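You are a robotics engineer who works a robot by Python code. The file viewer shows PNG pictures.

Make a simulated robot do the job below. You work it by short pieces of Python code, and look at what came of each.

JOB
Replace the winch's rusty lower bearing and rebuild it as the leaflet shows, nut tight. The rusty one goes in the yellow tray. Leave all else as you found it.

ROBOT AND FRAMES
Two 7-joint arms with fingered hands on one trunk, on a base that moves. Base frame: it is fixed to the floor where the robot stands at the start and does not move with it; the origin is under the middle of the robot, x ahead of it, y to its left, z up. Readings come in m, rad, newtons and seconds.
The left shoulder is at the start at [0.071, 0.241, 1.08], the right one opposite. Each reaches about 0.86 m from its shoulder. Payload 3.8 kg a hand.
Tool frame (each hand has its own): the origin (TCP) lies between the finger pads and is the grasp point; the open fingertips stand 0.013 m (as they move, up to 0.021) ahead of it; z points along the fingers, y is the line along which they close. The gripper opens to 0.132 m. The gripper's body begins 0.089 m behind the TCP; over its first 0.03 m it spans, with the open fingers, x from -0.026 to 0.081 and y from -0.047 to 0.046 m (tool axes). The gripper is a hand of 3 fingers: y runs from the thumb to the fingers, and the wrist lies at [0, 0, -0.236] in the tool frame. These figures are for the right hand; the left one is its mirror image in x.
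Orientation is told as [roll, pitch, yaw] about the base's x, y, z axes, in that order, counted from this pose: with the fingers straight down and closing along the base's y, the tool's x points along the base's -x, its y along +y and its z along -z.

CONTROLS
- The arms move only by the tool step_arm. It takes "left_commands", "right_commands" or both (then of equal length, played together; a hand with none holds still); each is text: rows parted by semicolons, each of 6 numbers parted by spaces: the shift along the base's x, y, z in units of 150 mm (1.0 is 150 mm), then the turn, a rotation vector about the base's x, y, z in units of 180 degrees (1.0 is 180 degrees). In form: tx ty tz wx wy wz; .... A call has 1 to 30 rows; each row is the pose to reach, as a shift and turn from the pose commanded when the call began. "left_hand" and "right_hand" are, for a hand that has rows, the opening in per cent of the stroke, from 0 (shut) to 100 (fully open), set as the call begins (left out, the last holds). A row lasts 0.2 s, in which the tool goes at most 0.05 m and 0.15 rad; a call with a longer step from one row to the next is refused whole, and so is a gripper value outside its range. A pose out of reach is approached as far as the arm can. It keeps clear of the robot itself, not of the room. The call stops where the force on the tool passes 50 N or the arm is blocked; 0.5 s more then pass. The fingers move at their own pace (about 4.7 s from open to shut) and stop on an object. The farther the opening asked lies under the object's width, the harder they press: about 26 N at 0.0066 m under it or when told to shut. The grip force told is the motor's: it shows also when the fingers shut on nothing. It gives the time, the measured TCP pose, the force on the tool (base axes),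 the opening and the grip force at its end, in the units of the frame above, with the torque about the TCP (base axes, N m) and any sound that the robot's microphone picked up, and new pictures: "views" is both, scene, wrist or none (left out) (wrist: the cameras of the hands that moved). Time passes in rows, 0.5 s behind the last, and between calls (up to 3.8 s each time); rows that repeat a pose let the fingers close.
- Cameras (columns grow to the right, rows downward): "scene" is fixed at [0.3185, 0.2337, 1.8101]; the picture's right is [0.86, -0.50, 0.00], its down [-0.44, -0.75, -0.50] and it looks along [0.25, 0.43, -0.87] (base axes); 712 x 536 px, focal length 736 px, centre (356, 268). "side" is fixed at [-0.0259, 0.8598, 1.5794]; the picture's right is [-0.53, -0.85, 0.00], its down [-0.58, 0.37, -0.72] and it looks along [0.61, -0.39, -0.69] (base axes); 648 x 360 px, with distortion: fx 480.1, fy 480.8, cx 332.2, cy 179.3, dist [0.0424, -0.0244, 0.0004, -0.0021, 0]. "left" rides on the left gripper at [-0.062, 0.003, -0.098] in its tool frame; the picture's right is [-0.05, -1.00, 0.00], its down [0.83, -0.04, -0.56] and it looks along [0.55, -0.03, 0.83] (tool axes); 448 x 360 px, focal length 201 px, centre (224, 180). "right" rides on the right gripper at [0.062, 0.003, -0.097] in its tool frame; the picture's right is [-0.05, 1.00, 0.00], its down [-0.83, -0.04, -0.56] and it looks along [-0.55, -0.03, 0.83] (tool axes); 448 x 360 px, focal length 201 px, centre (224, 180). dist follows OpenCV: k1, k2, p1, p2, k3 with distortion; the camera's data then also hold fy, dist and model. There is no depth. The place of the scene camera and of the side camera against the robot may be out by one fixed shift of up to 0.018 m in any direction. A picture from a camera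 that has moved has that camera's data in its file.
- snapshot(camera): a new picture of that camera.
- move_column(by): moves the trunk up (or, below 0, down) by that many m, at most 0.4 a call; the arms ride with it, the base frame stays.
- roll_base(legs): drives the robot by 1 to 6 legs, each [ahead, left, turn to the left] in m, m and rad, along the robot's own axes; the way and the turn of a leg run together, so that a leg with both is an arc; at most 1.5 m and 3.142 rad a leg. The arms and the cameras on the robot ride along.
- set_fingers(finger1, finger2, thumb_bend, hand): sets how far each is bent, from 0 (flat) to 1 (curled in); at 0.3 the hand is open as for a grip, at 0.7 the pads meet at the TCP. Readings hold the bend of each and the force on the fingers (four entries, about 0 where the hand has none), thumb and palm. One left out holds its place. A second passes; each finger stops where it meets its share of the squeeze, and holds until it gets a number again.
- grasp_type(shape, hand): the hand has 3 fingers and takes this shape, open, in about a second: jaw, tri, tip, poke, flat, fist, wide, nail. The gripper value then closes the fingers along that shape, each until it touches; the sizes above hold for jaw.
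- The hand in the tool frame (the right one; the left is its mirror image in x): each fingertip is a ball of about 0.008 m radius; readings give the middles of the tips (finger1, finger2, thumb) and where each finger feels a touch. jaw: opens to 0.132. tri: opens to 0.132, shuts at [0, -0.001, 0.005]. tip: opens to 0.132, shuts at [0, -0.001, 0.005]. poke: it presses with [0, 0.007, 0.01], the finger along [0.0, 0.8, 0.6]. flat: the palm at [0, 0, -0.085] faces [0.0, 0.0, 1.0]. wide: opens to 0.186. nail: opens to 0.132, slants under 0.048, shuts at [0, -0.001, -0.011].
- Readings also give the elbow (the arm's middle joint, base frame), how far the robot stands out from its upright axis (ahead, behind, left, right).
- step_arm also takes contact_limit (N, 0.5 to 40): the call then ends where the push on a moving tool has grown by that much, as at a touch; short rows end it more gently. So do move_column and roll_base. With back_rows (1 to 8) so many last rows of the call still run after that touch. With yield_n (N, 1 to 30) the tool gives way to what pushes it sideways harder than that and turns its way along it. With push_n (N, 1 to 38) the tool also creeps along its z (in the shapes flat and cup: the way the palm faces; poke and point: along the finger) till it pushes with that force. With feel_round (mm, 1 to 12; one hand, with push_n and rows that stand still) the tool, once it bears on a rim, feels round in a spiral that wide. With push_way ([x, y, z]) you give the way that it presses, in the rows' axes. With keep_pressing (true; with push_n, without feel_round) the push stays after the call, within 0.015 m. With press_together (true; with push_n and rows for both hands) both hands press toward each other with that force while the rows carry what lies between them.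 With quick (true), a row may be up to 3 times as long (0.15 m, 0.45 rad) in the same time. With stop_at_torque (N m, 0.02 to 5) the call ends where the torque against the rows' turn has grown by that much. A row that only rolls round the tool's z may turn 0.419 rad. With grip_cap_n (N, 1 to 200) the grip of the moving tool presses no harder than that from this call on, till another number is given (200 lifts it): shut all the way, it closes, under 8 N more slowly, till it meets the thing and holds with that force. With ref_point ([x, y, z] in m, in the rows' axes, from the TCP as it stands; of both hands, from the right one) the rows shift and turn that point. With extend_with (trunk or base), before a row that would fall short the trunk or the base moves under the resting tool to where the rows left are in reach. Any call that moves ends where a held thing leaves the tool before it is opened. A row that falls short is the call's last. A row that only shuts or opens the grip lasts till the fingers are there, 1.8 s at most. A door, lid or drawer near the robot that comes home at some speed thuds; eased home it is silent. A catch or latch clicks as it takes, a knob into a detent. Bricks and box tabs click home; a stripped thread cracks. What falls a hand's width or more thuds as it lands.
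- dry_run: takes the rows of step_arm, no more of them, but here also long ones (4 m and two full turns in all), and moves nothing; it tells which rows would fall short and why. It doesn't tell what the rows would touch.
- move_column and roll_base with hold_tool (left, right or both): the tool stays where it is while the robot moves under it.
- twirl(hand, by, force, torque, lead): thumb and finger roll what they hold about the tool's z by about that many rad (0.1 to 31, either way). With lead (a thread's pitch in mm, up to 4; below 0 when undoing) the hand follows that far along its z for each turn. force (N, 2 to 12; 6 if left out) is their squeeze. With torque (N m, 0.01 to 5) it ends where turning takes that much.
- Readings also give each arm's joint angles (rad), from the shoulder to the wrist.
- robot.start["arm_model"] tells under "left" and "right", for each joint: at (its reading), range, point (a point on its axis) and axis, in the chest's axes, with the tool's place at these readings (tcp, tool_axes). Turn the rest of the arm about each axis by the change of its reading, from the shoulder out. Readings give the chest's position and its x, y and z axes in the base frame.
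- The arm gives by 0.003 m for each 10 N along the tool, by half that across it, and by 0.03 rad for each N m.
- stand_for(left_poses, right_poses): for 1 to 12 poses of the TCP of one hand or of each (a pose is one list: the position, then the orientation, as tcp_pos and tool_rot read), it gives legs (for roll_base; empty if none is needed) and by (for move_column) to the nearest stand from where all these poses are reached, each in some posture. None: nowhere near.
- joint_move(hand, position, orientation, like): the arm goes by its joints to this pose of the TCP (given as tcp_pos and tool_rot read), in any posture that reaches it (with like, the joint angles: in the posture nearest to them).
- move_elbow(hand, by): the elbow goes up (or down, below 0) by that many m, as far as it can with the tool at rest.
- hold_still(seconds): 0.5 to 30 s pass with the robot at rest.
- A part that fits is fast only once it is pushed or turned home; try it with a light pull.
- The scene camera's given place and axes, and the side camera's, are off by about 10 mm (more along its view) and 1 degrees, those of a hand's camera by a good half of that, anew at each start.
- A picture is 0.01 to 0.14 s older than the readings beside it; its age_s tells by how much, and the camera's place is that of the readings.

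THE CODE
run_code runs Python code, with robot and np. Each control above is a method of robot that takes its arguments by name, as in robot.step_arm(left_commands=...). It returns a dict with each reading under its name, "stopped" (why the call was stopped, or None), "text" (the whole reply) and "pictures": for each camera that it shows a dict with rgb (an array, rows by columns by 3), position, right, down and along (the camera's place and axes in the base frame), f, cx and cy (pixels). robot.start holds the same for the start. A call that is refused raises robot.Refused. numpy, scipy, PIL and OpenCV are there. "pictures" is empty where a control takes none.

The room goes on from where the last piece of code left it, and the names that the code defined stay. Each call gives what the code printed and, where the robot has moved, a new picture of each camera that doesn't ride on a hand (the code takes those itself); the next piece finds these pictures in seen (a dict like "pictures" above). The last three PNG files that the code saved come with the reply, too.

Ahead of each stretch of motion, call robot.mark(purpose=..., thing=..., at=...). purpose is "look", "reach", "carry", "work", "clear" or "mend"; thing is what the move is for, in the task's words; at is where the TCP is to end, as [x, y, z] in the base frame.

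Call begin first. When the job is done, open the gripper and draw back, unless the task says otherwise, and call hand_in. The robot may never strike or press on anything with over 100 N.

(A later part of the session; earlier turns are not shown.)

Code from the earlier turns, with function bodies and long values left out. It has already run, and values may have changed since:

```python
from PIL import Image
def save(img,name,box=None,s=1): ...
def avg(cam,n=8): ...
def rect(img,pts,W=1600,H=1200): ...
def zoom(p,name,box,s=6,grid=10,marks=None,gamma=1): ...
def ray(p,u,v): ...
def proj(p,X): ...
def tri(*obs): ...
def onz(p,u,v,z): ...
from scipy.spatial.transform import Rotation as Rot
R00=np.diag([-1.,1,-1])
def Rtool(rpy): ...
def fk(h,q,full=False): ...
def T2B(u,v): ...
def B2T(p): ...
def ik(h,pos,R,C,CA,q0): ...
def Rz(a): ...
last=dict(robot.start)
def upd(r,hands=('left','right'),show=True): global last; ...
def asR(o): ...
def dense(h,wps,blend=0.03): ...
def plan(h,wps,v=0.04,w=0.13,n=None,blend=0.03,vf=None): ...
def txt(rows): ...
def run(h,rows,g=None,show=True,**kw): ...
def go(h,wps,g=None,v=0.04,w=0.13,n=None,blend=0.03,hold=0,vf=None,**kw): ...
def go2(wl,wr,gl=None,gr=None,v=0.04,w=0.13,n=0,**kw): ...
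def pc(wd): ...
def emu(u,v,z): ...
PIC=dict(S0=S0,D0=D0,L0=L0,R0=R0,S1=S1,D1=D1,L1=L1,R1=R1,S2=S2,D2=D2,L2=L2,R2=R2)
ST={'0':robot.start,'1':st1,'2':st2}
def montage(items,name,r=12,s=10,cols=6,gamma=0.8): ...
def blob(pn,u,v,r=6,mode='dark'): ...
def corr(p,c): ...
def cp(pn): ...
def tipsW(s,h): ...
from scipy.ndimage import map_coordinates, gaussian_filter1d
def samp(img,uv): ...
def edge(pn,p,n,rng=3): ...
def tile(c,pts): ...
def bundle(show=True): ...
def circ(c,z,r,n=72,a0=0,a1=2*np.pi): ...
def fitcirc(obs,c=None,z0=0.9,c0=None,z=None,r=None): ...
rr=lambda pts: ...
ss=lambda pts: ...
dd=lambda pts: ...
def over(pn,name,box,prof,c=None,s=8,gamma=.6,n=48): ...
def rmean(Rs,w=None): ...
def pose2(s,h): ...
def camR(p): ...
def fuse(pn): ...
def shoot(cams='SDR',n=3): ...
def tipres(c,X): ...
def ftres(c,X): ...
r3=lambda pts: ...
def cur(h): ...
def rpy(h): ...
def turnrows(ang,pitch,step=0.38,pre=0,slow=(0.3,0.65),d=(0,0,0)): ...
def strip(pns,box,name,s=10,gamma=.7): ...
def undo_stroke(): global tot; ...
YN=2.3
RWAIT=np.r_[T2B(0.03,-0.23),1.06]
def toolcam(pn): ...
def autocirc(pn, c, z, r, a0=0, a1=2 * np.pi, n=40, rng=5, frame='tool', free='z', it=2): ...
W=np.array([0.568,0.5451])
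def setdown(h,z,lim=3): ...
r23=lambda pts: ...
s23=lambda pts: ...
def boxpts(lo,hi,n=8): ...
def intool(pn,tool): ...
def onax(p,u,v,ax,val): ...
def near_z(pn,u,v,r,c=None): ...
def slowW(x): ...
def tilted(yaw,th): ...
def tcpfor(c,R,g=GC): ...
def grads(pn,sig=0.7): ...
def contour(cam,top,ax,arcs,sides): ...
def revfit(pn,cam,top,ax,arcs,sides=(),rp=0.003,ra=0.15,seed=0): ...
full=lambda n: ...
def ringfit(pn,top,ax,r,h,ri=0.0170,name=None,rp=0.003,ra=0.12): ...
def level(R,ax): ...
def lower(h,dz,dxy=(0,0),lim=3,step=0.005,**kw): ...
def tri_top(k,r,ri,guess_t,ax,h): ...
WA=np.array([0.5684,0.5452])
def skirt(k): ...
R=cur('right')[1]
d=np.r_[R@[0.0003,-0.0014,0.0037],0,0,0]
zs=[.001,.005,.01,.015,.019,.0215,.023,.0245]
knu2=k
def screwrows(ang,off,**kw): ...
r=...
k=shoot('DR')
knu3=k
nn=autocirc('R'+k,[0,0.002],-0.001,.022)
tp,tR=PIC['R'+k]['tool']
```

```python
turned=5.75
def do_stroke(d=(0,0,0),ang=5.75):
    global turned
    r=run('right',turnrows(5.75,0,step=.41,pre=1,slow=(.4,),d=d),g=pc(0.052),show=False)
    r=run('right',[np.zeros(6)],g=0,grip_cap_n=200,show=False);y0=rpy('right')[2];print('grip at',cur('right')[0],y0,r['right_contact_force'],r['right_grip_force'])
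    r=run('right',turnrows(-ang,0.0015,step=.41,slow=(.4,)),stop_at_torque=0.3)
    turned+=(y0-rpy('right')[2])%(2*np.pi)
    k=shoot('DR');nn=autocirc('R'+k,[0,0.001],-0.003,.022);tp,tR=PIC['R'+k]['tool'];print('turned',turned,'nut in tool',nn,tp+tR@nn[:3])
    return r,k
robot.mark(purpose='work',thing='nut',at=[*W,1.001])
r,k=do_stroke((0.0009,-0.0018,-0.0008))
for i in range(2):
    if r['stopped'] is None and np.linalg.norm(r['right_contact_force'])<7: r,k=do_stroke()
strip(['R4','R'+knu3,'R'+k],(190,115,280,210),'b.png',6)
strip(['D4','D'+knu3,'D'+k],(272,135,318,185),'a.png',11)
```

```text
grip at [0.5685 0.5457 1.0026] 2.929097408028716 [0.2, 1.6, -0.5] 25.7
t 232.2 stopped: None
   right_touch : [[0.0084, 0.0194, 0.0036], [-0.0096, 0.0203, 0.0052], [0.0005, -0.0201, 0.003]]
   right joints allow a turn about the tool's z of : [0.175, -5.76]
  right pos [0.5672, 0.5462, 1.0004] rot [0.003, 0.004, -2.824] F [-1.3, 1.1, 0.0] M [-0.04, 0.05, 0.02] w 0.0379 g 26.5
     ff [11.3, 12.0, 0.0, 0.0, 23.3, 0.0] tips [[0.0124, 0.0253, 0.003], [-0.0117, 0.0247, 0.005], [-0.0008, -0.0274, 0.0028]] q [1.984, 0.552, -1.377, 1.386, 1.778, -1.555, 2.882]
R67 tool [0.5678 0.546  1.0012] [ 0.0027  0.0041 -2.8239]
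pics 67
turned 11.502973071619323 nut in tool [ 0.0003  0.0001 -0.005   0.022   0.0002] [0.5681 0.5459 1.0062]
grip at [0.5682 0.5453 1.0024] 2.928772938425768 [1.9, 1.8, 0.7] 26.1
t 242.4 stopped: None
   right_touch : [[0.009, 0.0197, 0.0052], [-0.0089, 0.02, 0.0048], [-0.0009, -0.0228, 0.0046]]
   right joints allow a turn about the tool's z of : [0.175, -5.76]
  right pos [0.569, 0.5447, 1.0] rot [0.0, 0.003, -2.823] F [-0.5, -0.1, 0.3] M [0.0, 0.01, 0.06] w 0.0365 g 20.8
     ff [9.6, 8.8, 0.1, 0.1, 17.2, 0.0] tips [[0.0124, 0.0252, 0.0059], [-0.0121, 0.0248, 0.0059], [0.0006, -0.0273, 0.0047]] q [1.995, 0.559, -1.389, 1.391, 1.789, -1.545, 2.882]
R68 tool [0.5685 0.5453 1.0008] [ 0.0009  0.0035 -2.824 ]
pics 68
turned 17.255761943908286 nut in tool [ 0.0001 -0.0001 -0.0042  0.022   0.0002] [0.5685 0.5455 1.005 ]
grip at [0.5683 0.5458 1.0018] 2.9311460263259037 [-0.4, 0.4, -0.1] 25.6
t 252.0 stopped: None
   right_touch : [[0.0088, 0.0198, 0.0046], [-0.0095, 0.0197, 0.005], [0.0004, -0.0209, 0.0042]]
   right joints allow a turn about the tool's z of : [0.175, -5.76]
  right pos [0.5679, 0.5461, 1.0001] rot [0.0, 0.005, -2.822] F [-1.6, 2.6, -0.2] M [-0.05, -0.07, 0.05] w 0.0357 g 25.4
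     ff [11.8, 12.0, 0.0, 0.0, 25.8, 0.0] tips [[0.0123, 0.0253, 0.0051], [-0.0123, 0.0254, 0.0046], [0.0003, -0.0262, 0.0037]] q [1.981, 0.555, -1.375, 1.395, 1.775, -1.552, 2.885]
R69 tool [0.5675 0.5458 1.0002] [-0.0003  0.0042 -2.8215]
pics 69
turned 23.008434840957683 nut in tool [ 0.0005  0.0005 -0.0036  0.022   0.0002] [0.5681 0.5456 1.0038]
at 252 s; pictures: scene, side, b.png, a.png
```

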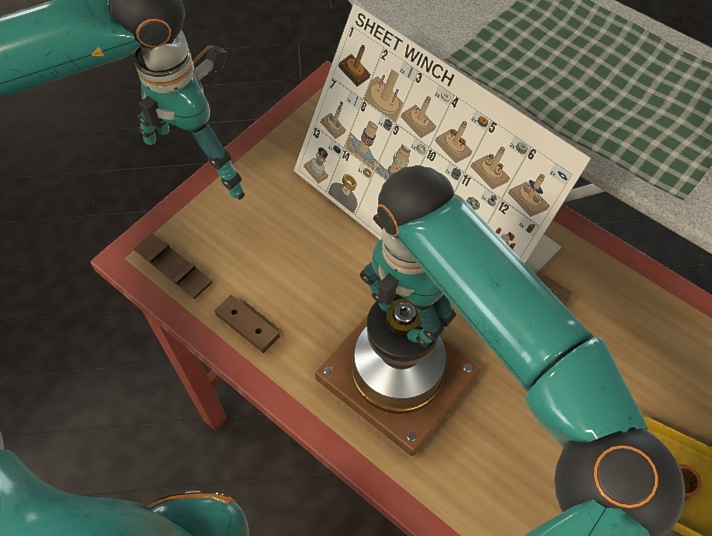

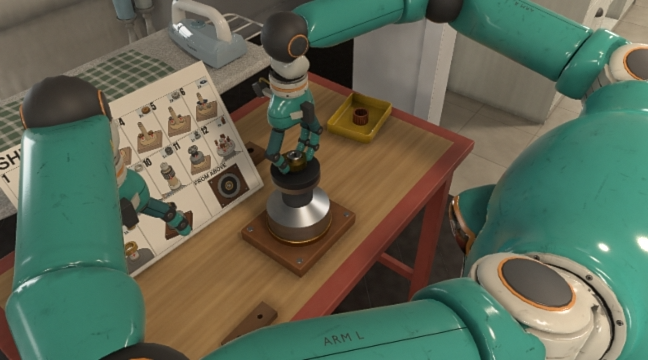

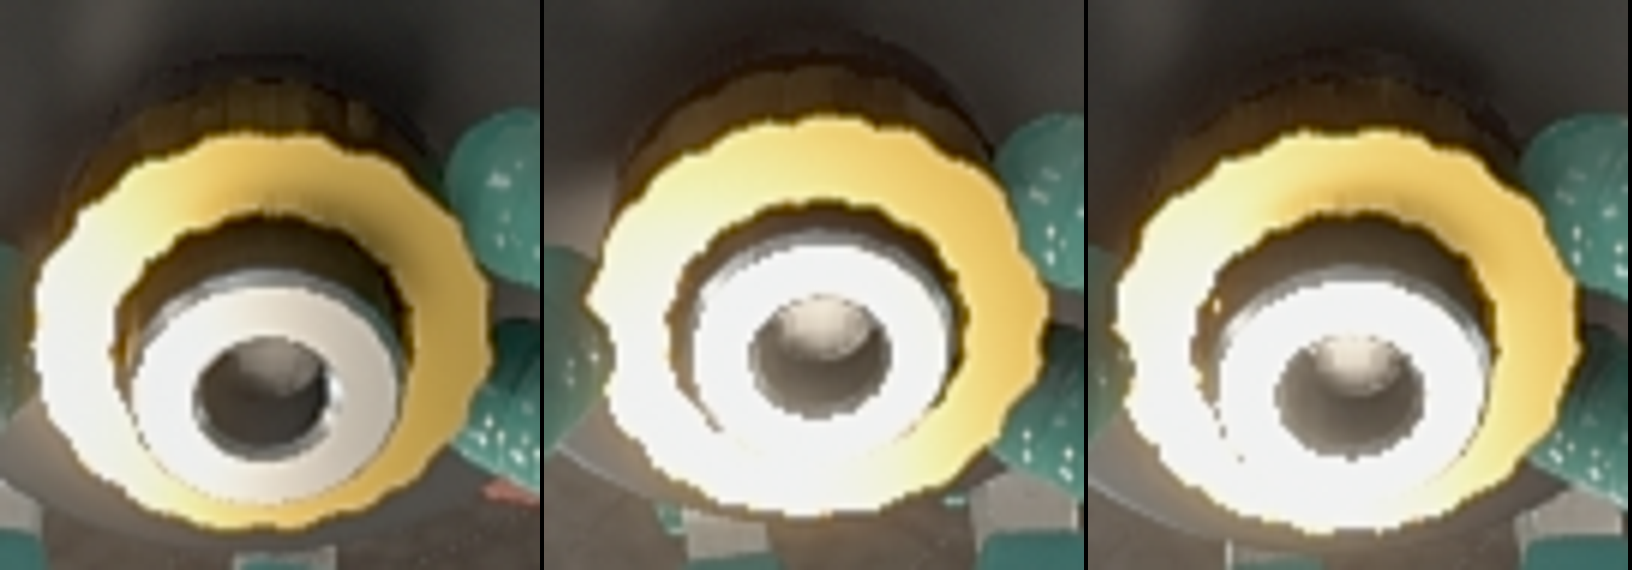

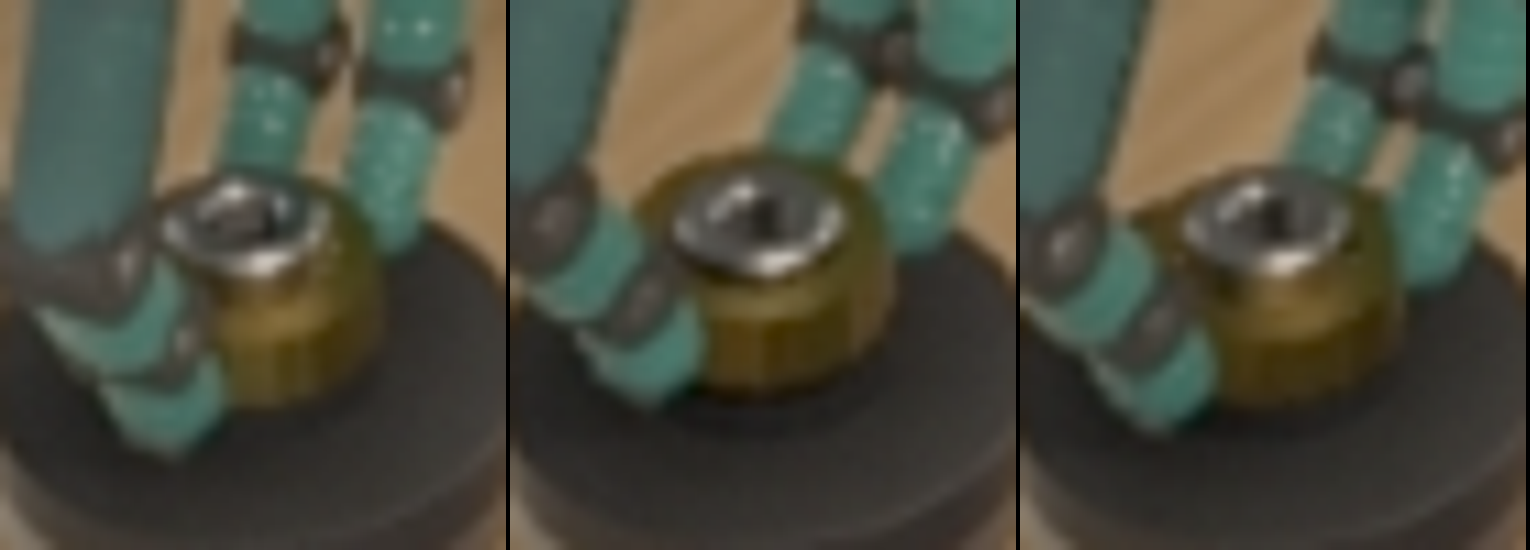

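```python
robot.mark(purpose='work',thing='nut',at=[*W,0.9995])
r=run('right',turnrows(4.2,0,step=.41,pre=1,slow=(.4,),d=(0,0,0)),g=pc(0.052),show=False)
r=run('right',[np.zeros(6)],g=0)
k=shoot('R');kt0=k;y0=rpy('right')[2]
an=np.r_[0.12,0.4,0.7,1.0,1.3,1.5,np.arange(1.62,4.1,0.11)]
r=run('right',[[0,0,-0.0015*a/(2*np.pi),0,0,-a] for a in an],stop_at_torque=0.35)
k=shoot('DR');kt1=k;print('turned',y0-rpy('right')[2])
nn=autocirc('R'+k,[0,0.001],-0.003,.022);tp,tR=PIC['R'+k]['tool'];print('nut in tool',nn,tp+tR@nn[:3])
strip(['R4','R'+kt0,'R'+k],(190,115,280,210),'b.png',6)
strip(['D4','D69','D'+k],(272,135,318,185),'a.png',11)
```

```text
t 257.2 stopped: None
   left_mean force : [0.13, 0.05, -0.19]
   right_mean force : [0.08, 0.19, 0.13]
   right_touch : [[0.0091, 0.0205, 0.0047], [-0.0096, 0.0197, 0.0049], [0.0015, -0.021, 0.0034]]
   right joints allow a turn about the tool's z of : [4.363, -1.571]
  right pos [0.5691, 0.5447, 0.9987] rot [0.005, 0.004, 1.376] F [2.3, 0.4, -0.1] M [0.0, 0.04, 0.04] w 0.0365 g 26.3
     ff [11.1, 11.2, 0.1, 0.1, 23.4, 0.0] tips [[0.0119, 0.0248, 0.004], [-0.0116, 0.0245, 0.0045], [-0.0003, -0.027, 0.0041]] q [1.873, 0.522, -1.206, 1.381, 1.648, -1.676, -1.307]
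R70 tool [0.5688 0.545  0.9993] [0.0044 0.003  1.377 ]
pics 70
t 262.2 stopped: stopped in row 19 (right hand): the torque grew by the amount asked; the commanded pose is now the measured one
   right_touch : [[0.0078, 0.019, 0.0051], [-0.009, 0.0222, 0.005], [0.0001, -0.0215, 0.0035]]
   right joints allow a turn about the tool's z of : [1.396, -4.538]
   stopped in row 19 (right hand) : the torque grew by the amount asked; the commanded pose is now the measured one
  right pos [0.568, 0.5477, 0.9984] rot [-0.002, 0.01, -1.486] F [0.1, 2.2, -0.1] M [0.0, 0.04, 0.17] w 0.0356 g 25.6
     ff [13.2, 14.3, 0.0, 0.0, 23.9, 0.1] tips [[0.0122, 0.0235, 0.0047], [-0.0121, 0.0262, 0.0046], [-0.0004, -0.0263, 0.0039]] q [1.923, 0.539, -1.295, 1.389, 1.714, -1.597, 1.555]
R71 tool [0.5668 0.5478 0.9979] [-0.0019  0.0106 -1.4861]
pics 71
turned 2.863113349927283
nut in tool [-0.0035  0.001  -0.0029  0.022   0.0002] [0.5681 0.5444 1.0008]
at 262 s; pictures: scene, side, b.png, a.png
```

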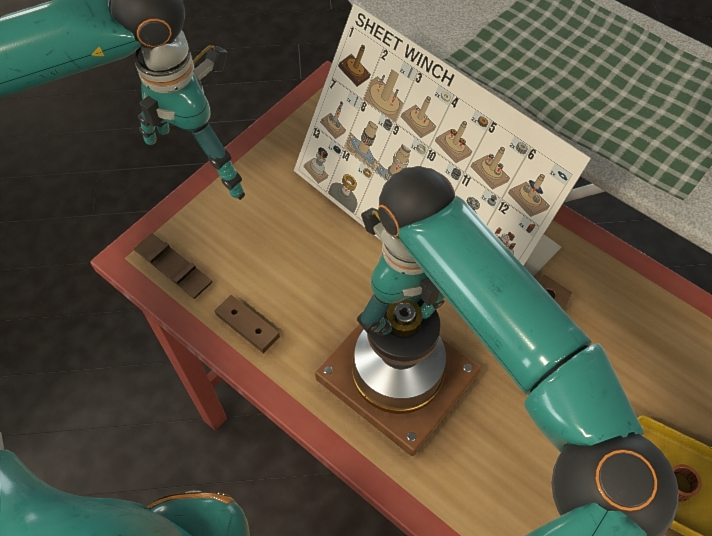

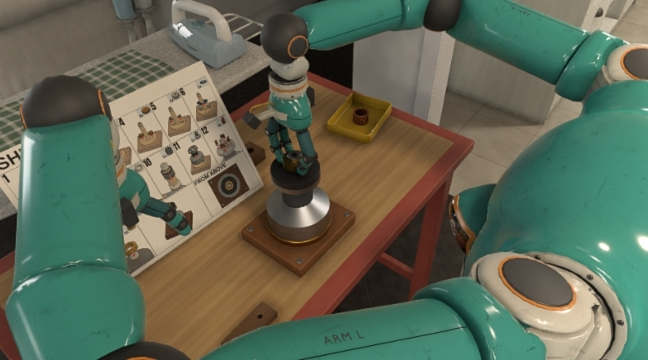

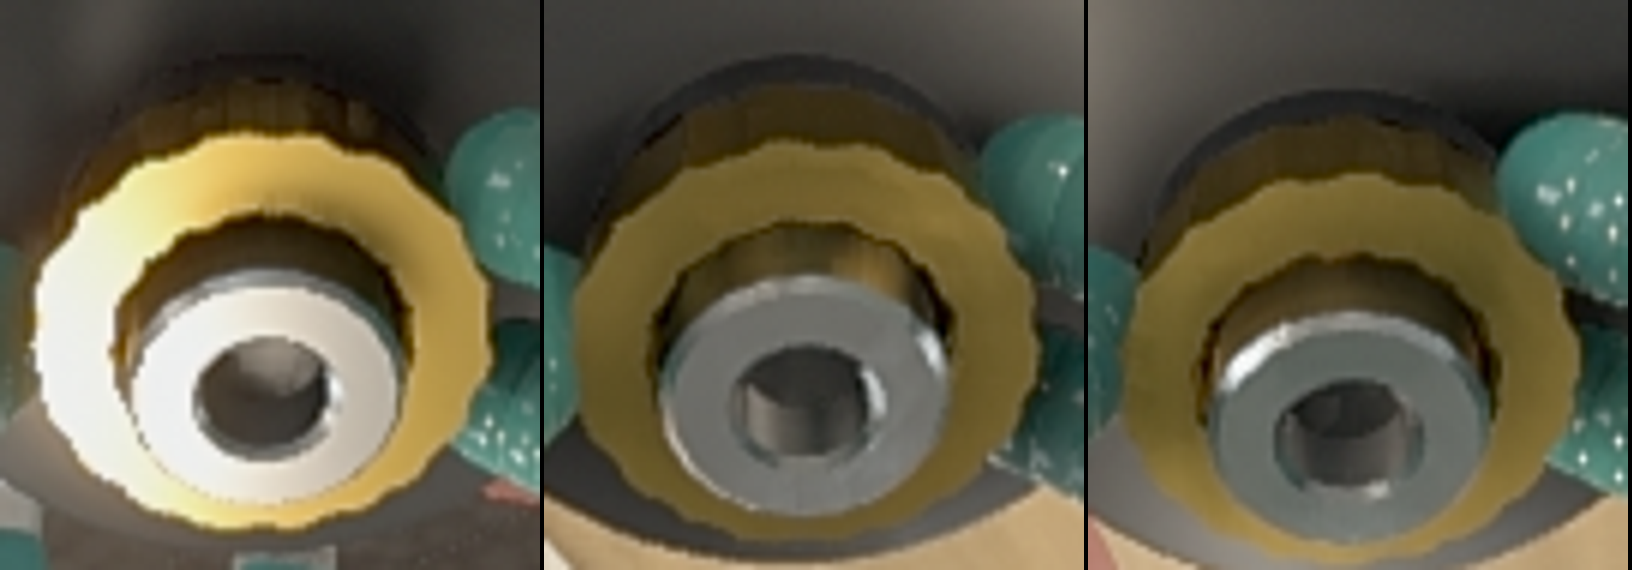

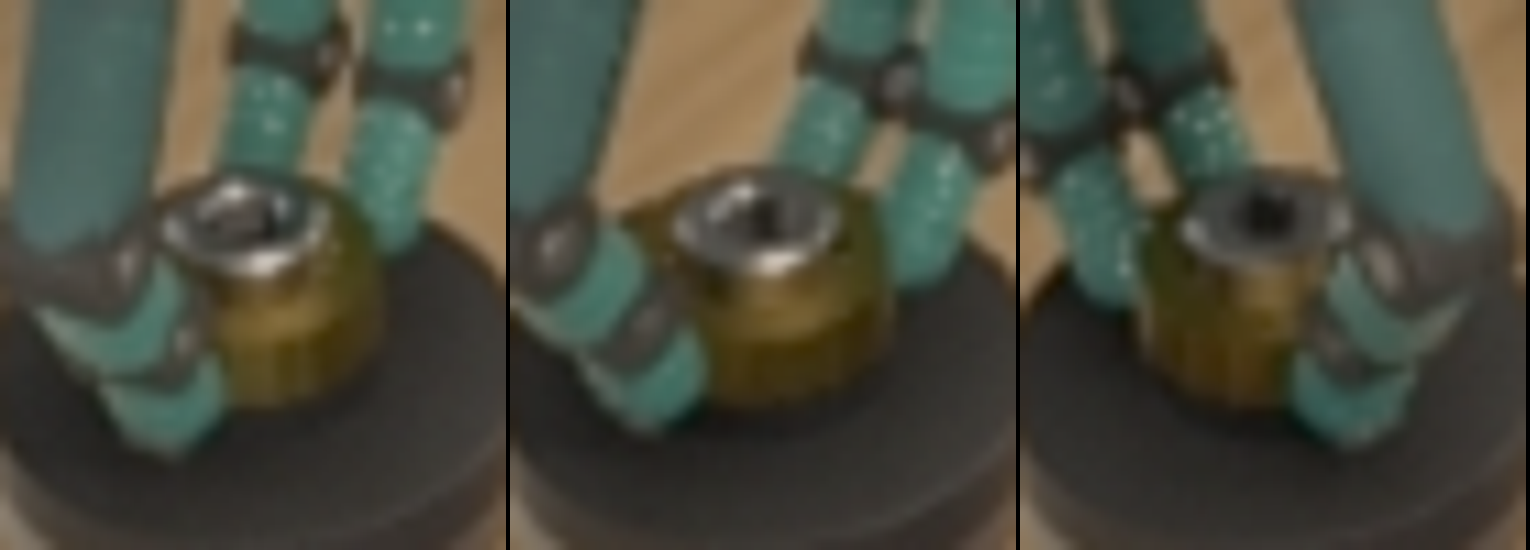

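```python
k=shoot('SDR'); print(k)
print(cur('right')[0], rpy('right'))
print(last['text'] if isinstance(last,dict) and 'text' in last else last)
```

```text
R72 tool [0.5668 0.5478 0.9979] [-0.0019  0.0106 -1.4861]
pics 72
72
[0.5668 0.5478 0.9979] [-0.0019  0.0106 -1.4861]
time: 262.2
left_tcp_pos: [0.4385, 0.8477, 1.0604]
left_tool_rot: [-0.004, -0.005, 0.338]
left_contact_force: [-0.3, -1.0, 0.3]
left_moment: [0.0, 0.04, 0.0]
left_width: 0.132
left_grip_force: 0.1
left_shape: jaw
left_bend: [0.3, 0.3, 0.3]
left_finger forces: [0.0, 0.0, 0.1, 0.1, 0.0, 0.1]
left_fingertips: [[-0.0115, 0.0742, 0.0042], [0.012, 0.0741, 0.0053], [0.0001, -0.0744, 0.0038]]
left_joint angles: [1.829, 1.492, -1.318, 1.658, -1.293, 1.67, -1.019]
left_elbow: [0.1408, 0.8835, 1.2576]
right_tcp_pos: [0.568, 0.5477, 0.9984]
right_tool_rot: [-0.002, 0.01, -1.486]
right_contact_force: [0.1, 2.2, -0.1]
right_moment: [0.0, 0.04, 0.17]
right_width: 0.0356
right_grip_force: 25.6
right_shape: jaw
right_bend: [0.61, 0.59, 0.59]
right_finger forces: [13.2, 14.3, 0.0, 0.0, 23.9, 0.1]
right_fingertips: [[0.0122, 0.0235, 0.0047], [-0.0121, 0.0262, 0.0046], [-0.0004, -0.0263, 0.0039]]
right_touch: [[0.0078, 0.019, 0.0051], [-0.009, 0.0222, 0.005], [0.0001, -0.0215, 0.0035]]
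right_joint angles: [1.923, 0.539, -1.295, 1.389, 1.714, -1.597, 1.555]
right_elbow: [0.5571, 0.2457, 1.2167]
right joints allow a turn about the tool's z of: [1.396, -4.538]
trunk travel left (down, up): [-0.451, 0.03]
robot x, y, heading: [0.1204, 0.3407, 0.377]
stands out: [0.568, 0.28, 0.571, 0.318]
chest position: [0.1294, 0.3417, 1.1563]
chest axes: [[0.8987, 0.3563, -0.2555], [-0.3686, 0.9296, -0.0001], [0.2375, 0.0943, 0.9668]]
stopped in row 19 (right hand): the torque grew by the amount asked; the commanded pose is now the measured one
at 262 s; pictures: none, as the robot has not moved
```

```python
strip(['R71','R72'],(170,95,300,230),'a.png',5)
strip(['D0','D72'],(262,125,328,225),'b.png',7)
Image.fromarray(PIC['R72']['rgb'].astype(np.uint8)).resize((896,720)).save('c.png')
print(autocirc('R72',[-0.003,0.001],-0.003,.022))
```

```text
[-0.003   0.0007 -0.0046  0.022   0.0002]
at 262 s; pictures: a.png, b.png, c.png
```

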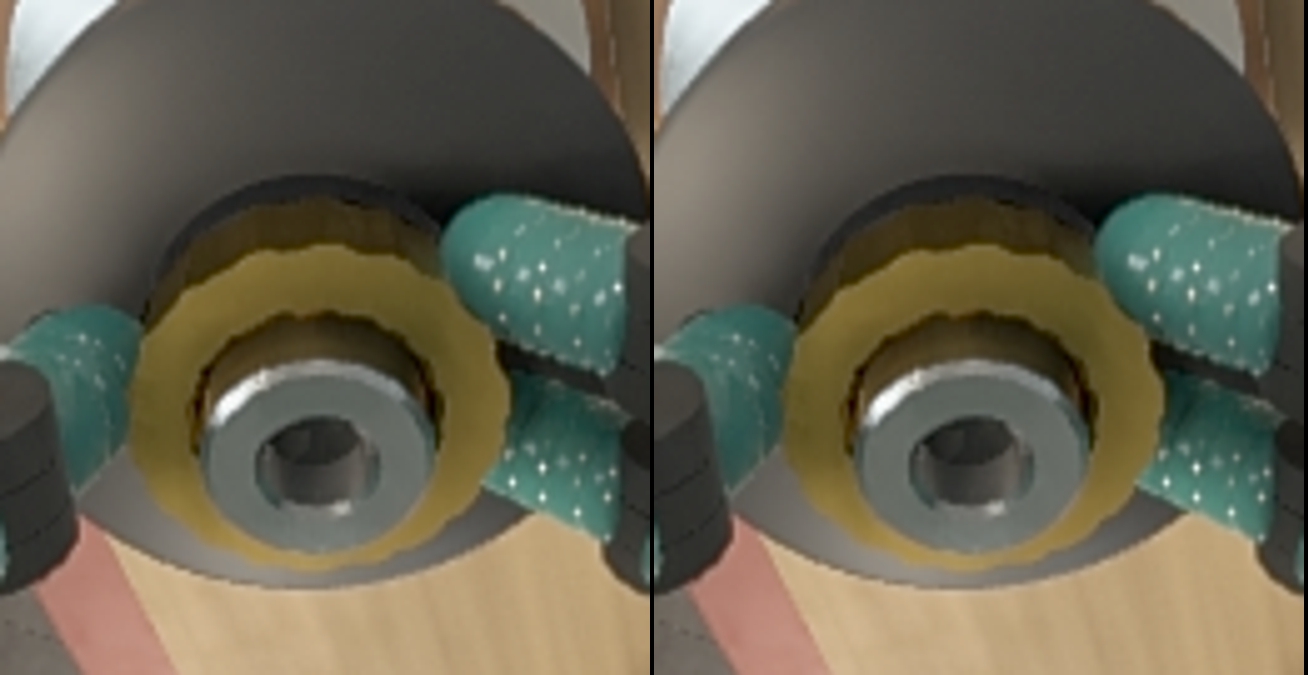

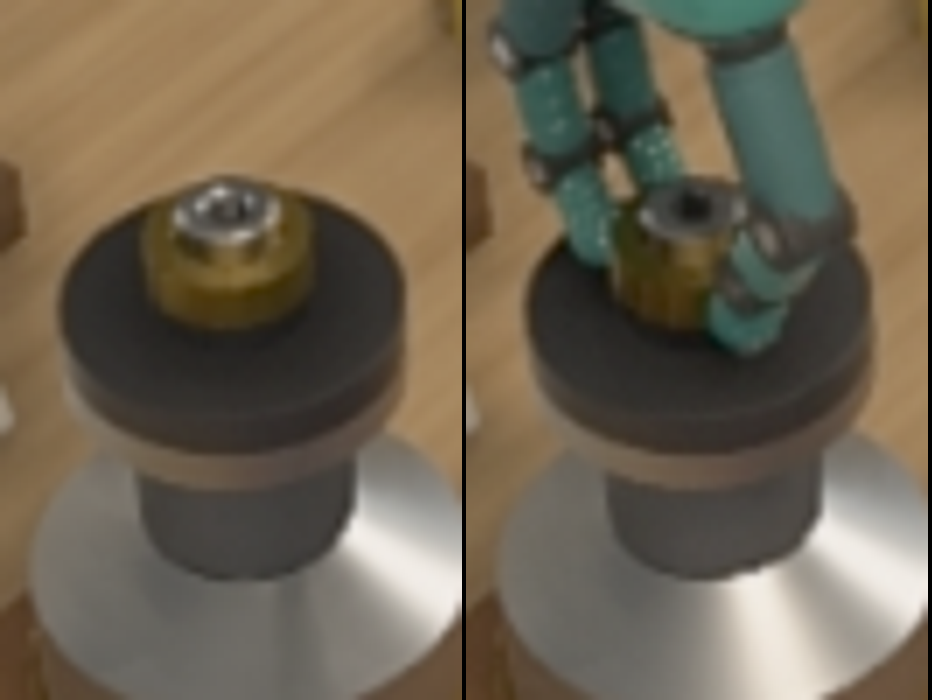

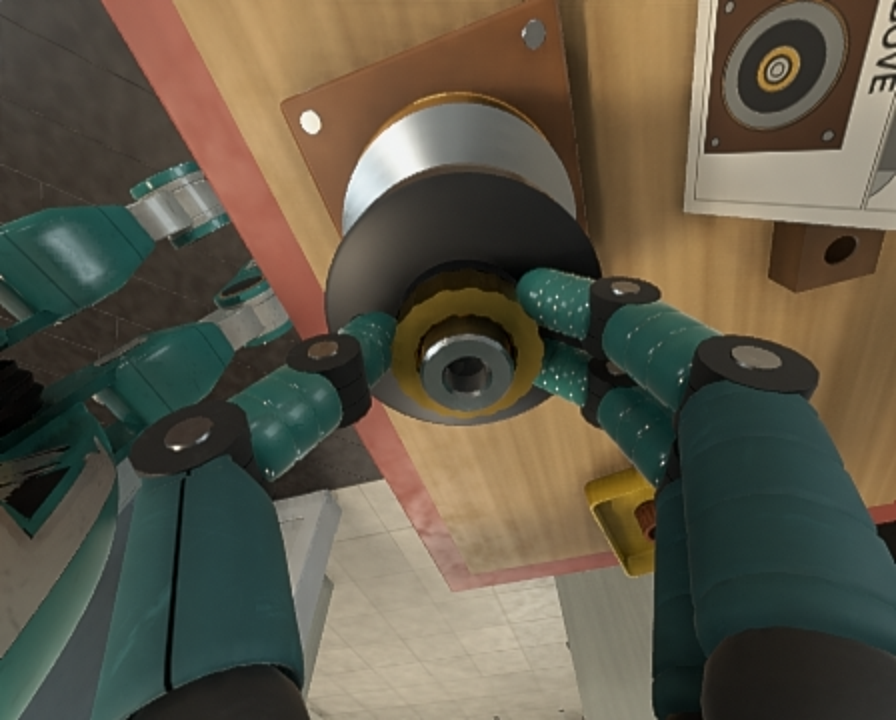

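```python
p,R=cur('right')
ref=R@np.array([-0.003,0.0007,0])
print(ref,p+ref)
robot.mark(purpose='work',thing='nut',at=[float(x) for x in p])
rows=[np.r_[0,0,0,0,0,-a] for a in np.cumsum([.04,.05,.05,.05,.05,.05,.05,.04])]
r=run('right',rows,stop_at_torque=0.4,ref_point=[float(x) for x in ref])
print(last['text'])
k=shoot('DR')
strip(['R72','R'+k],(170,95,300,230),'a.png',5)
strip(['D0','D72','D'+k],(262,125,328,225),'b.png',6)
print(autocirc('R'+k,[-0.003,0.001],-0.003,.022))
```

```text
[ 0.001  -0.0029 -0.    ] [0.5678 0.5449 0.9979]
t 265.2 stopped: None
   right_touch : [[0.0081, 0.0159, 0.0043], [-0.0109, 0.0216, 0.0047], [-0.0006, -0.0207, 0.0032]]
   right joints allow a turn about the tool's z of : [1.047, -4.887]
  right pos [0.57, 0.5521, 0.998] rot [-0.003, 0.01, -1.849] F [2.5, 11.5, -0.1] M [0.02, 0.0, 0.51] w 0.0348 g 25.9
     ff [12.7, 14.8, 0.0, 0.0, 22.4, 0.0] tips [[0.0119, 0.0205, 0.0042], [-0.0112, 0.0263, 0.0049], [0.0004, -0.026, 0.0027]] q [1.929, 0.531, -1.3, 1.372, 1.714, -1.593, 1.913]
time: 265.2
left_tcp_pos: [0.4391, 0.8496, 1.06]
left_tool_rot: [-0.006, -0.003, 0.338]
left_contact_force: [-0.2, -0.7, -0.2]
left_moment: [0.01, 0.02, 0.04]
left_width: 0.132
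left_grip_force: 0.0
left_shape: jaw
left_bend: [0.3, 0.3, 0.3]
left_finger forces: [0.0, 0.0, 0.0, 0.0, 0.1, 0.1]
left_fingertips: [[-0.0115, 0.0742, 0.0042], [0.012, 0.0741, 0.0053], [0.0001, -0.0744, 0.0038]]
left_joint angles: [1.829, 1.492, -1.318, 1.658, -1.293, 1.67, -1.019]
left_elbow: [0.1408, 0.8835, 1.2576]
right_tcp_pos: [0.57, 0.5521, 0.998]
right_tool_rot: [-0.003, 0.01, -1.849]
right_contact_force: [2.5, 11.5, -0.1]
right_moment: [0.02, 0.0, 0.51]
right_width: 0.0348
right_grip_force: 25.9
right_shape: jaw
right_bend: [0.63, 0.58, 0.59]
right_finger forces: [12.7, 14.8, 0.0, 0.0, 22.4, 0.0]
right_fingertips: [[0.0119, 0.0205, 0.0042], [-0.0112, 0.0263, 0.0049], [0.0004, -0.026, 0.0027]]
right_touch: [[0.0081, 0.0159, 0.0043], [-0.0109, 0.0216, 0.0047], [-0.0006, -0.0207, 0.0032]]
right_joint angles: [1.929, 0.531, -1.3, 1.372, 1.714, -1.593, 1.913]
right_elbow: [0.5574, 0.2504, 1.2203]
right joints allow a turn about the tool's z of: [1.047, -4.887]
trunk travel left (down, up): [-0.451, 0.03]
robot x, y, heading: [0.1204, 0.3407, 0.377]
stands out: [0.569, 0.28, 0.572, 0.316]
chest position: [0.1305, 0.3426, 1.1565]
chest axes: [[0.8986, 0.3562, -0.2561], [-0.3688, 0.9295, -0.001], [0.2377, 0.0954, 0.9666]]
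R73 tool [0.5695 0.5523 0.9977] [-0.004   0.0109 -1.8497]
pics 73
[-0.0012  0.0014 -0.0063  0.022   0.0003]
at 265 s; pictures: scene, side, a.png, b.png
```

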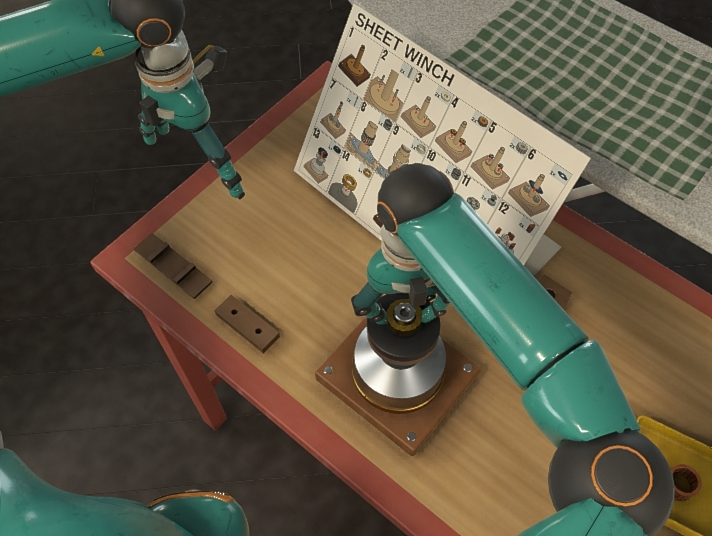

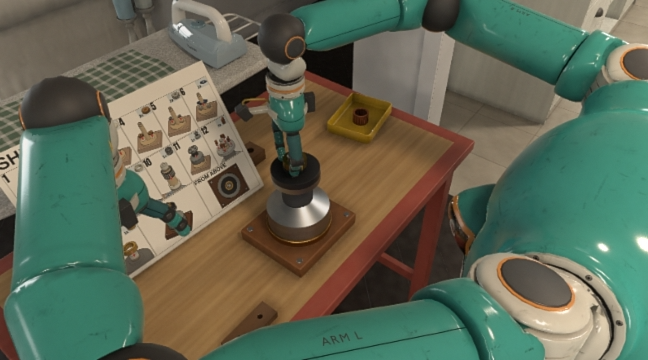

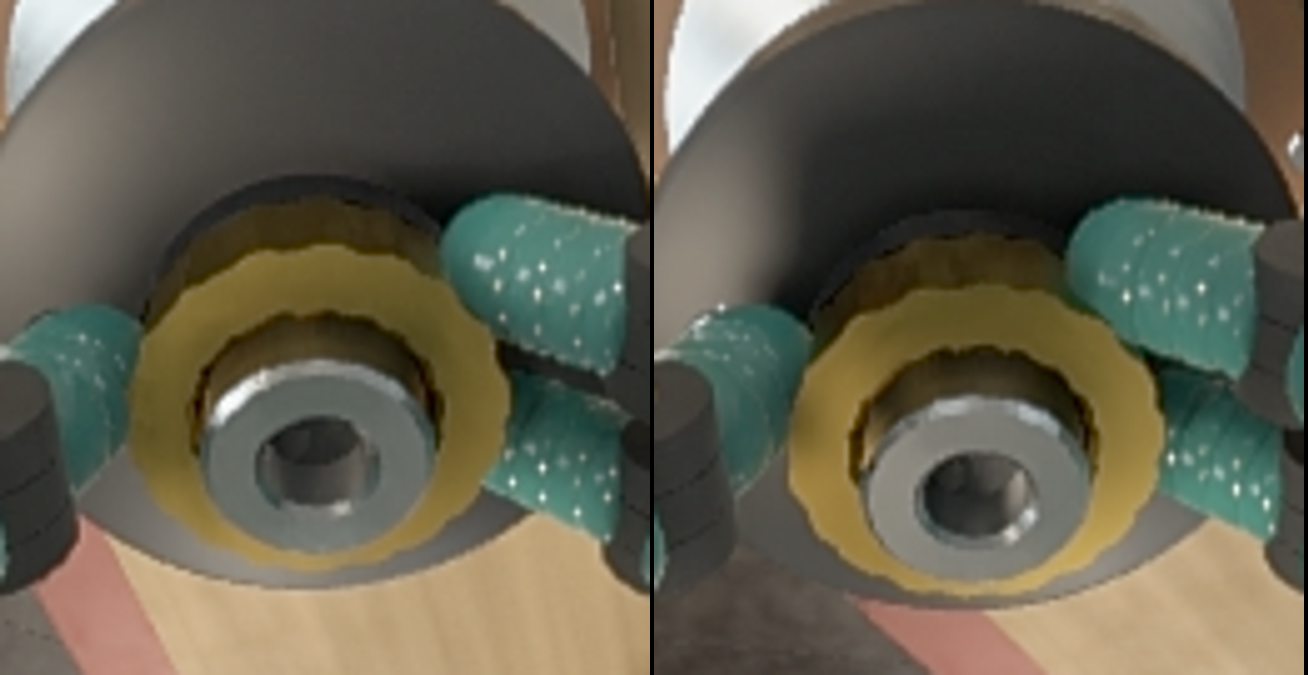

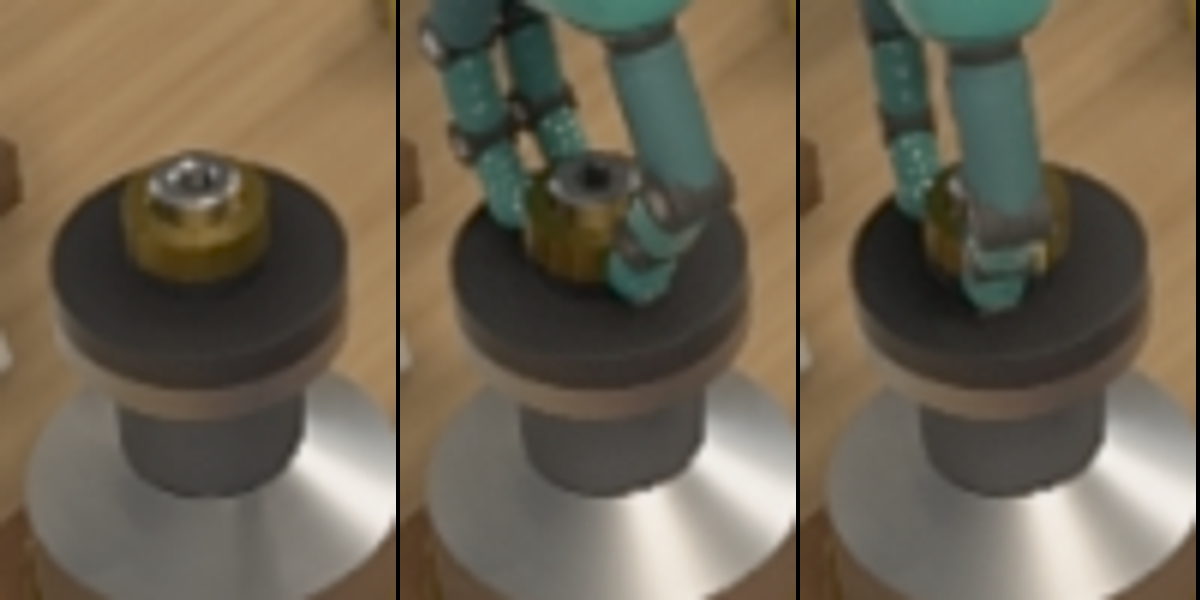

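```python
from scipy.ndimage import map_coordinates
def topview(pn,z,c,half=0.03,n=500):
    cam=cp(pn)
    xs=np.linspace(-half,half,n)
    X,Y=np.meshgrid(xs,-xs)
    P=np.c_[X.ravel()+c[0],Y.ravel()+c[1],np.full(n*n,z)]
    uv=proj(cam,P)
    im=PIC[pn]['rgb'].astype(float)
    out=np.stack([map_coordinates(im[...,i],[uv[:,1]-0.5,uv[:,0]-0.5],order=3) for i in range(3)],-1).reshape(n,n,3)
    return np.clip(out,0,255)
names=[n for n in PIC if n.startswith('R') and n[1:].isdigit() and int(n[1:])>=64]
for n_ in names: print(n_,PIC[n_]['tool'][0],Rot.from_matrix(PIC[n_]['tool'][1]@R00).as_euler('xyz'))
ims=[topview(n_,1.003,[0.568,0.5451]) for n_ in ('R72','R73')]
Image.fromarray((255*(np.hstack(ims)/255)**.7).astype(np.uint8)).save('a.png')
for n_ in ('R72','R73'):
    print(n_,autocirc(n_,[0.568,0.5451],1.003,.022,frame='base',free='r'))
```

```text
R64 [0.5704 0.5483 1.0317] [-0.004   0.0059  2.9308]
R65 [0.5686 0.5478 1.0083] [-0.0027  0.0064  2.9302]
R66 [0.5671 0.5476 1.0059] [ 0.0007  0.0074 -2.8219]
R67 [0.5678 0.546  1.0012] [ 0.0027  0.0041 -2.8239]
R68 [0.5685 0.5453 1.0008] [ 0.0009  0.0035 -2.824 ]
R69 [0.5675 0.5458 1.0002] [-0.0003  0.0042 -2.8215]
R70 [0.5688 0.545  0.9993] [0.0044 0.003  1.377 ]
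R71 [0.5668 0.5478 0.9979] [-0.0019  0.0106 -1.4861]
R72 [0.5668 0.5478 0.9979] [-0.0019  0.0106 -1.4861]
R73 [0.5695 0.5523 0.9977] [-0.004   0.0109 -1.8497]
R72 [0.5678 0.5453 1.003  0.0217 0.0002]
R73 [0.5684 0.5453 1.003  0.0219 0.0003]
at 265 s; pictures: a.png
```

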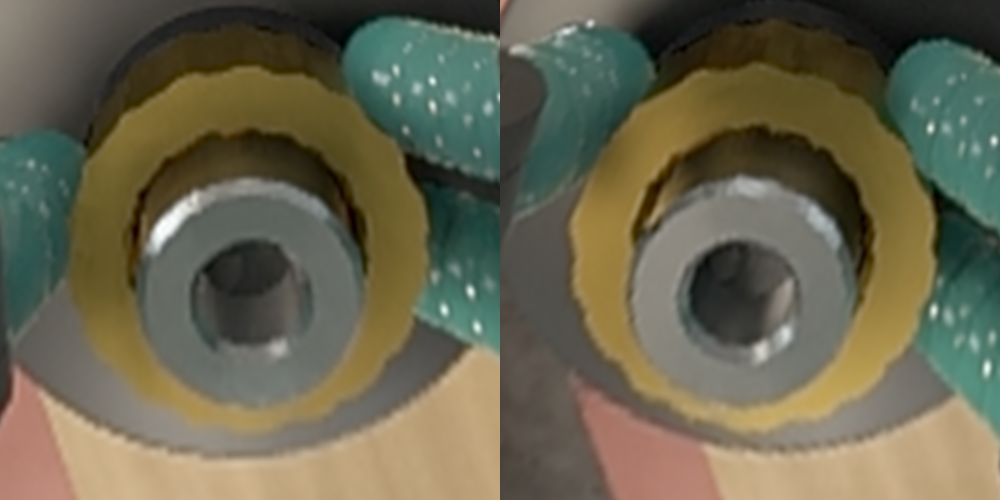

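```python
def knurl(pn):
    c=autocirc(pn,[0.568,0.5451],1.003,.022,frame='base',free='r')
    cam=cp(pn);a=np.linspace(0,2*np.pi,360,endpoint=False)
    D=np.c_[np.cos(a),np.sin(a),0*a];C=np.r_[c[:2],1.003]
    P=proj(cam,C+D*c[3]);Q=proj(cam,C+D*c[3]*1.02);N=(Q-P)/np.linalg.norm(Q-P,axis=1)[:,None]
    E=[edge(pn,p,n,1.8) for p,n in zip(P,N)]
    rr=np.array([np.linalg.norm(onz(cam,*e[0],1.003)[:2]-c[:2]) for e in E])
    rr=rr-gaussian_filter1d(rr,12,mode='wrap');rr=np.clip(rr,-.0006,.0006)
    F=np.array([(rr*np.exp(-1j*m*a)).mean() for m in range(10,30)])
    m=10+np.abs(F).argmax()
    return m,np.abs(F).max()*2000,-np.angle(F[m-10])/m,np.round(np.abs(F)*2000,2)
for n_ in ('R71','R72','R73'): print(n_,knurl(n_))
early=[n for n in PIC if n.startswith('R') and n[1:].isdigit() and int(n[1:])<=12]
for n_ in early:
    if 'tool' in PIC[n_]: print(n_,PIC[n_]['tool'][0],Rot.from_matrix(PIC[n_]['tool'][1]@R00).as_euler('xyz'), ST[n_[1:]].get('right_moment') if n_[1:] in ST else None)
```

```text
R71 (np.int64(18), np.float64(0.2550558098510233), np.float64(-0.13499038551721998), array([0.  , 0.05, 0.06, 0.02, 0.05, 0.07, 0.06, 0.03, 0.26, 0.05, 0.04, 0.06, 0.07, 0.02, 0.03, 0.02, 0.03, 0.01, 0.03, 0.01]))
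R72 (np.int64(18), np.float64(0.2556628835549974), np.float64(-0.13607151050845132), array([0.01, 0.03, 0.04, 0.03, 0.05, 0.06, 0.06, 0.03, 0.26, 0.05, 0.04, 0.05, 0.07, 0.02, 0.04, 0.02, 0.03, 0.02, 0.03, 0.01]))
R73 (np.int64(18), np.float64(0.21230812845905836), np.float64(-0.16230347311112492), array([0.07, 0.1 , 0.02, 0.05, 0.07, 0.05, 0.04, 0.04, 0.21, 0.01, 0.11, 0.08, 0.04, 0.05, 0.05, 0.02, 0.03, 0.03, 0.01, 0.04]))
R0 [0.3645 0.0718 0.9914] [-0.      0.0002 -0.0004] [-0.02, -0.02, -0.01]
R1 [0.3654 0.0723 1.0499] [-0.0004  0.0072 -0.0002] [0.01, 0.07, 0.01]
R2 [0.4347 0.5389 1.0515] [0.0004 0.0022 0.3788] [-0.01, -0.01, -0.02]
R3 [0.5687 0.5458 1.0063] [ 0.0014 -0.001  -2.5505] [0.0, -0.01, -0.02]
R4 [0.5677 0.546  1.0004] [ 0.0014 -0.0009 -2.5492] [0.0, 0.0, 0.01]
R5 [0.5677 0.5432 1.0011] [-0.0027  0.0031  0.2491] [0.09, 0.05, -0.03]
R6 [0.5686 0.546  1.0014] [ 0.0008 -0.0031  2.952 ] [-0.04, -0.02, -0.05]
R7 [0.5681 0.5457 1.0033] [ 0.0028 -0.0005  2.9507] [-0.01, 0.02, -0.03]
R8 [0.568  0.5451 1.0037] [-0.0029  0.0013  2.9508] [-0.01, 0.01, -0.05]
R9 [0.5686 0.5456 1.0071] [ 0.0023 -0.      2.9513] [-0.03, 0.02, -0.05]
R10 [0.569  0.5442 1.0084] [0.0002 0.0012 2.9492] [0.02, 0.02, 0.01]
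R11 [0.5687 0.5452 1.0332] [-0.0004  0.0003  2.9493] [-0.05, -0.02, 0.01]
R12 [0.7293 0.4017 0.8147] [-0.0036 -0.0019  2.3021] [-0.07, 0.04, -0.02]
at 265 s; pictures: none, as the robot has not moved
```

```python
for n_ in ('R3','R4'):
    print(n_,knurl(n_)[:3],autocirc(n_,[0.568,0.5451],1.003,.022,frame='base',free='r'))
print(RWAIT)
```

```text
R3 (np.int64(18), np.float64(0.2614037964121307), np.float64(0.0009925955743077203)) [0.5675 0.5456 1.003  0.022  0.0002]
R4 (np.int64(18), np.float64(0.2565214512735608), np.float64(0.0003876464757584305)) [0.5681 0.5452 1.003  0.0219 0.0003]
[0.6735 0.3389 1.06  ]
at 265 s; pictures: none, as the robot has not moved
```

```python
p,R=cur('right')
end=np.array([0.62,0.36,1.07])
robot.mark(purpose='clear',thing='nut',at=[float(x) for x in end])
run('right',[np.zeros(6)],g=pc(0.062))
if last['right_width']>0.052 and np.linalg.norm(last['right_contact_force'])<4:
    p,R=cur('right');y=rpy('right')[2]
    go('right',[(np.r_[p[:2],1.065],y),(end,y+0.6)],g=100,v=0.035)
k=shoot('SD')
strip(['S0','S'+k],(305,270,495,465),'a.png',3)
strip(['D0','D'+k],(235,135,365,285),'b.png',5)
strip(['D0','D'+k],(315,80,405,150),'c.png',7)
```

```text
t 267.2 stopped: None
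   left_mean force : [0.02, 0.07, -0.07]
   right_mean force : [0.31, 0.15, 0.35]
   right joints allow a turn about the tool's z of : [1.047, -4.887]
  right pos [0.5693, 0.5526, 0.9969] rot [-0.002, 0.015, -1.842] F [-0.7, 0.1, 0.0] M [0.01, 0.02, 0.0] w 0.0613 g 0.1
     ff [0.0, 0.0, 0.1, 0.0, 0.0, 0.0] tips [[0.0119, 0.0377, 0.0049], [-0.0119, 0.0394, 0.0054], [-0.0004, -0.04, 0.0038]] q [1.929, 0.525, -1.3, 1.363, 1.71, -1.593, 1.901]
t 269.7 stopped: None
   right joints allow a turn about the tool's z of : [1.92, -4.189]
  right pos [0.6196, 0.3544, 1.0704] rot [0.006, -0.002, -1.267] F [0.4, 0.0, 0.1] M [0.0, 0.04, -0.01] w 0.1315 g 0.0
     ff [0.0, 0.0, 0.1, 0.1, 0.0, 0.1] tips [[0.0126, 0.0742, 0.0049], [-0.0121, 0.0744, 0.0039], [0.0006, -0.0743, 0.0039]] q [1.824, 1.093, -1.112, 1.754, 1.806, -1.768, 1.178]
pics 74
at 270 s; pictures: scene, side, a.png, b.png, c.png
```

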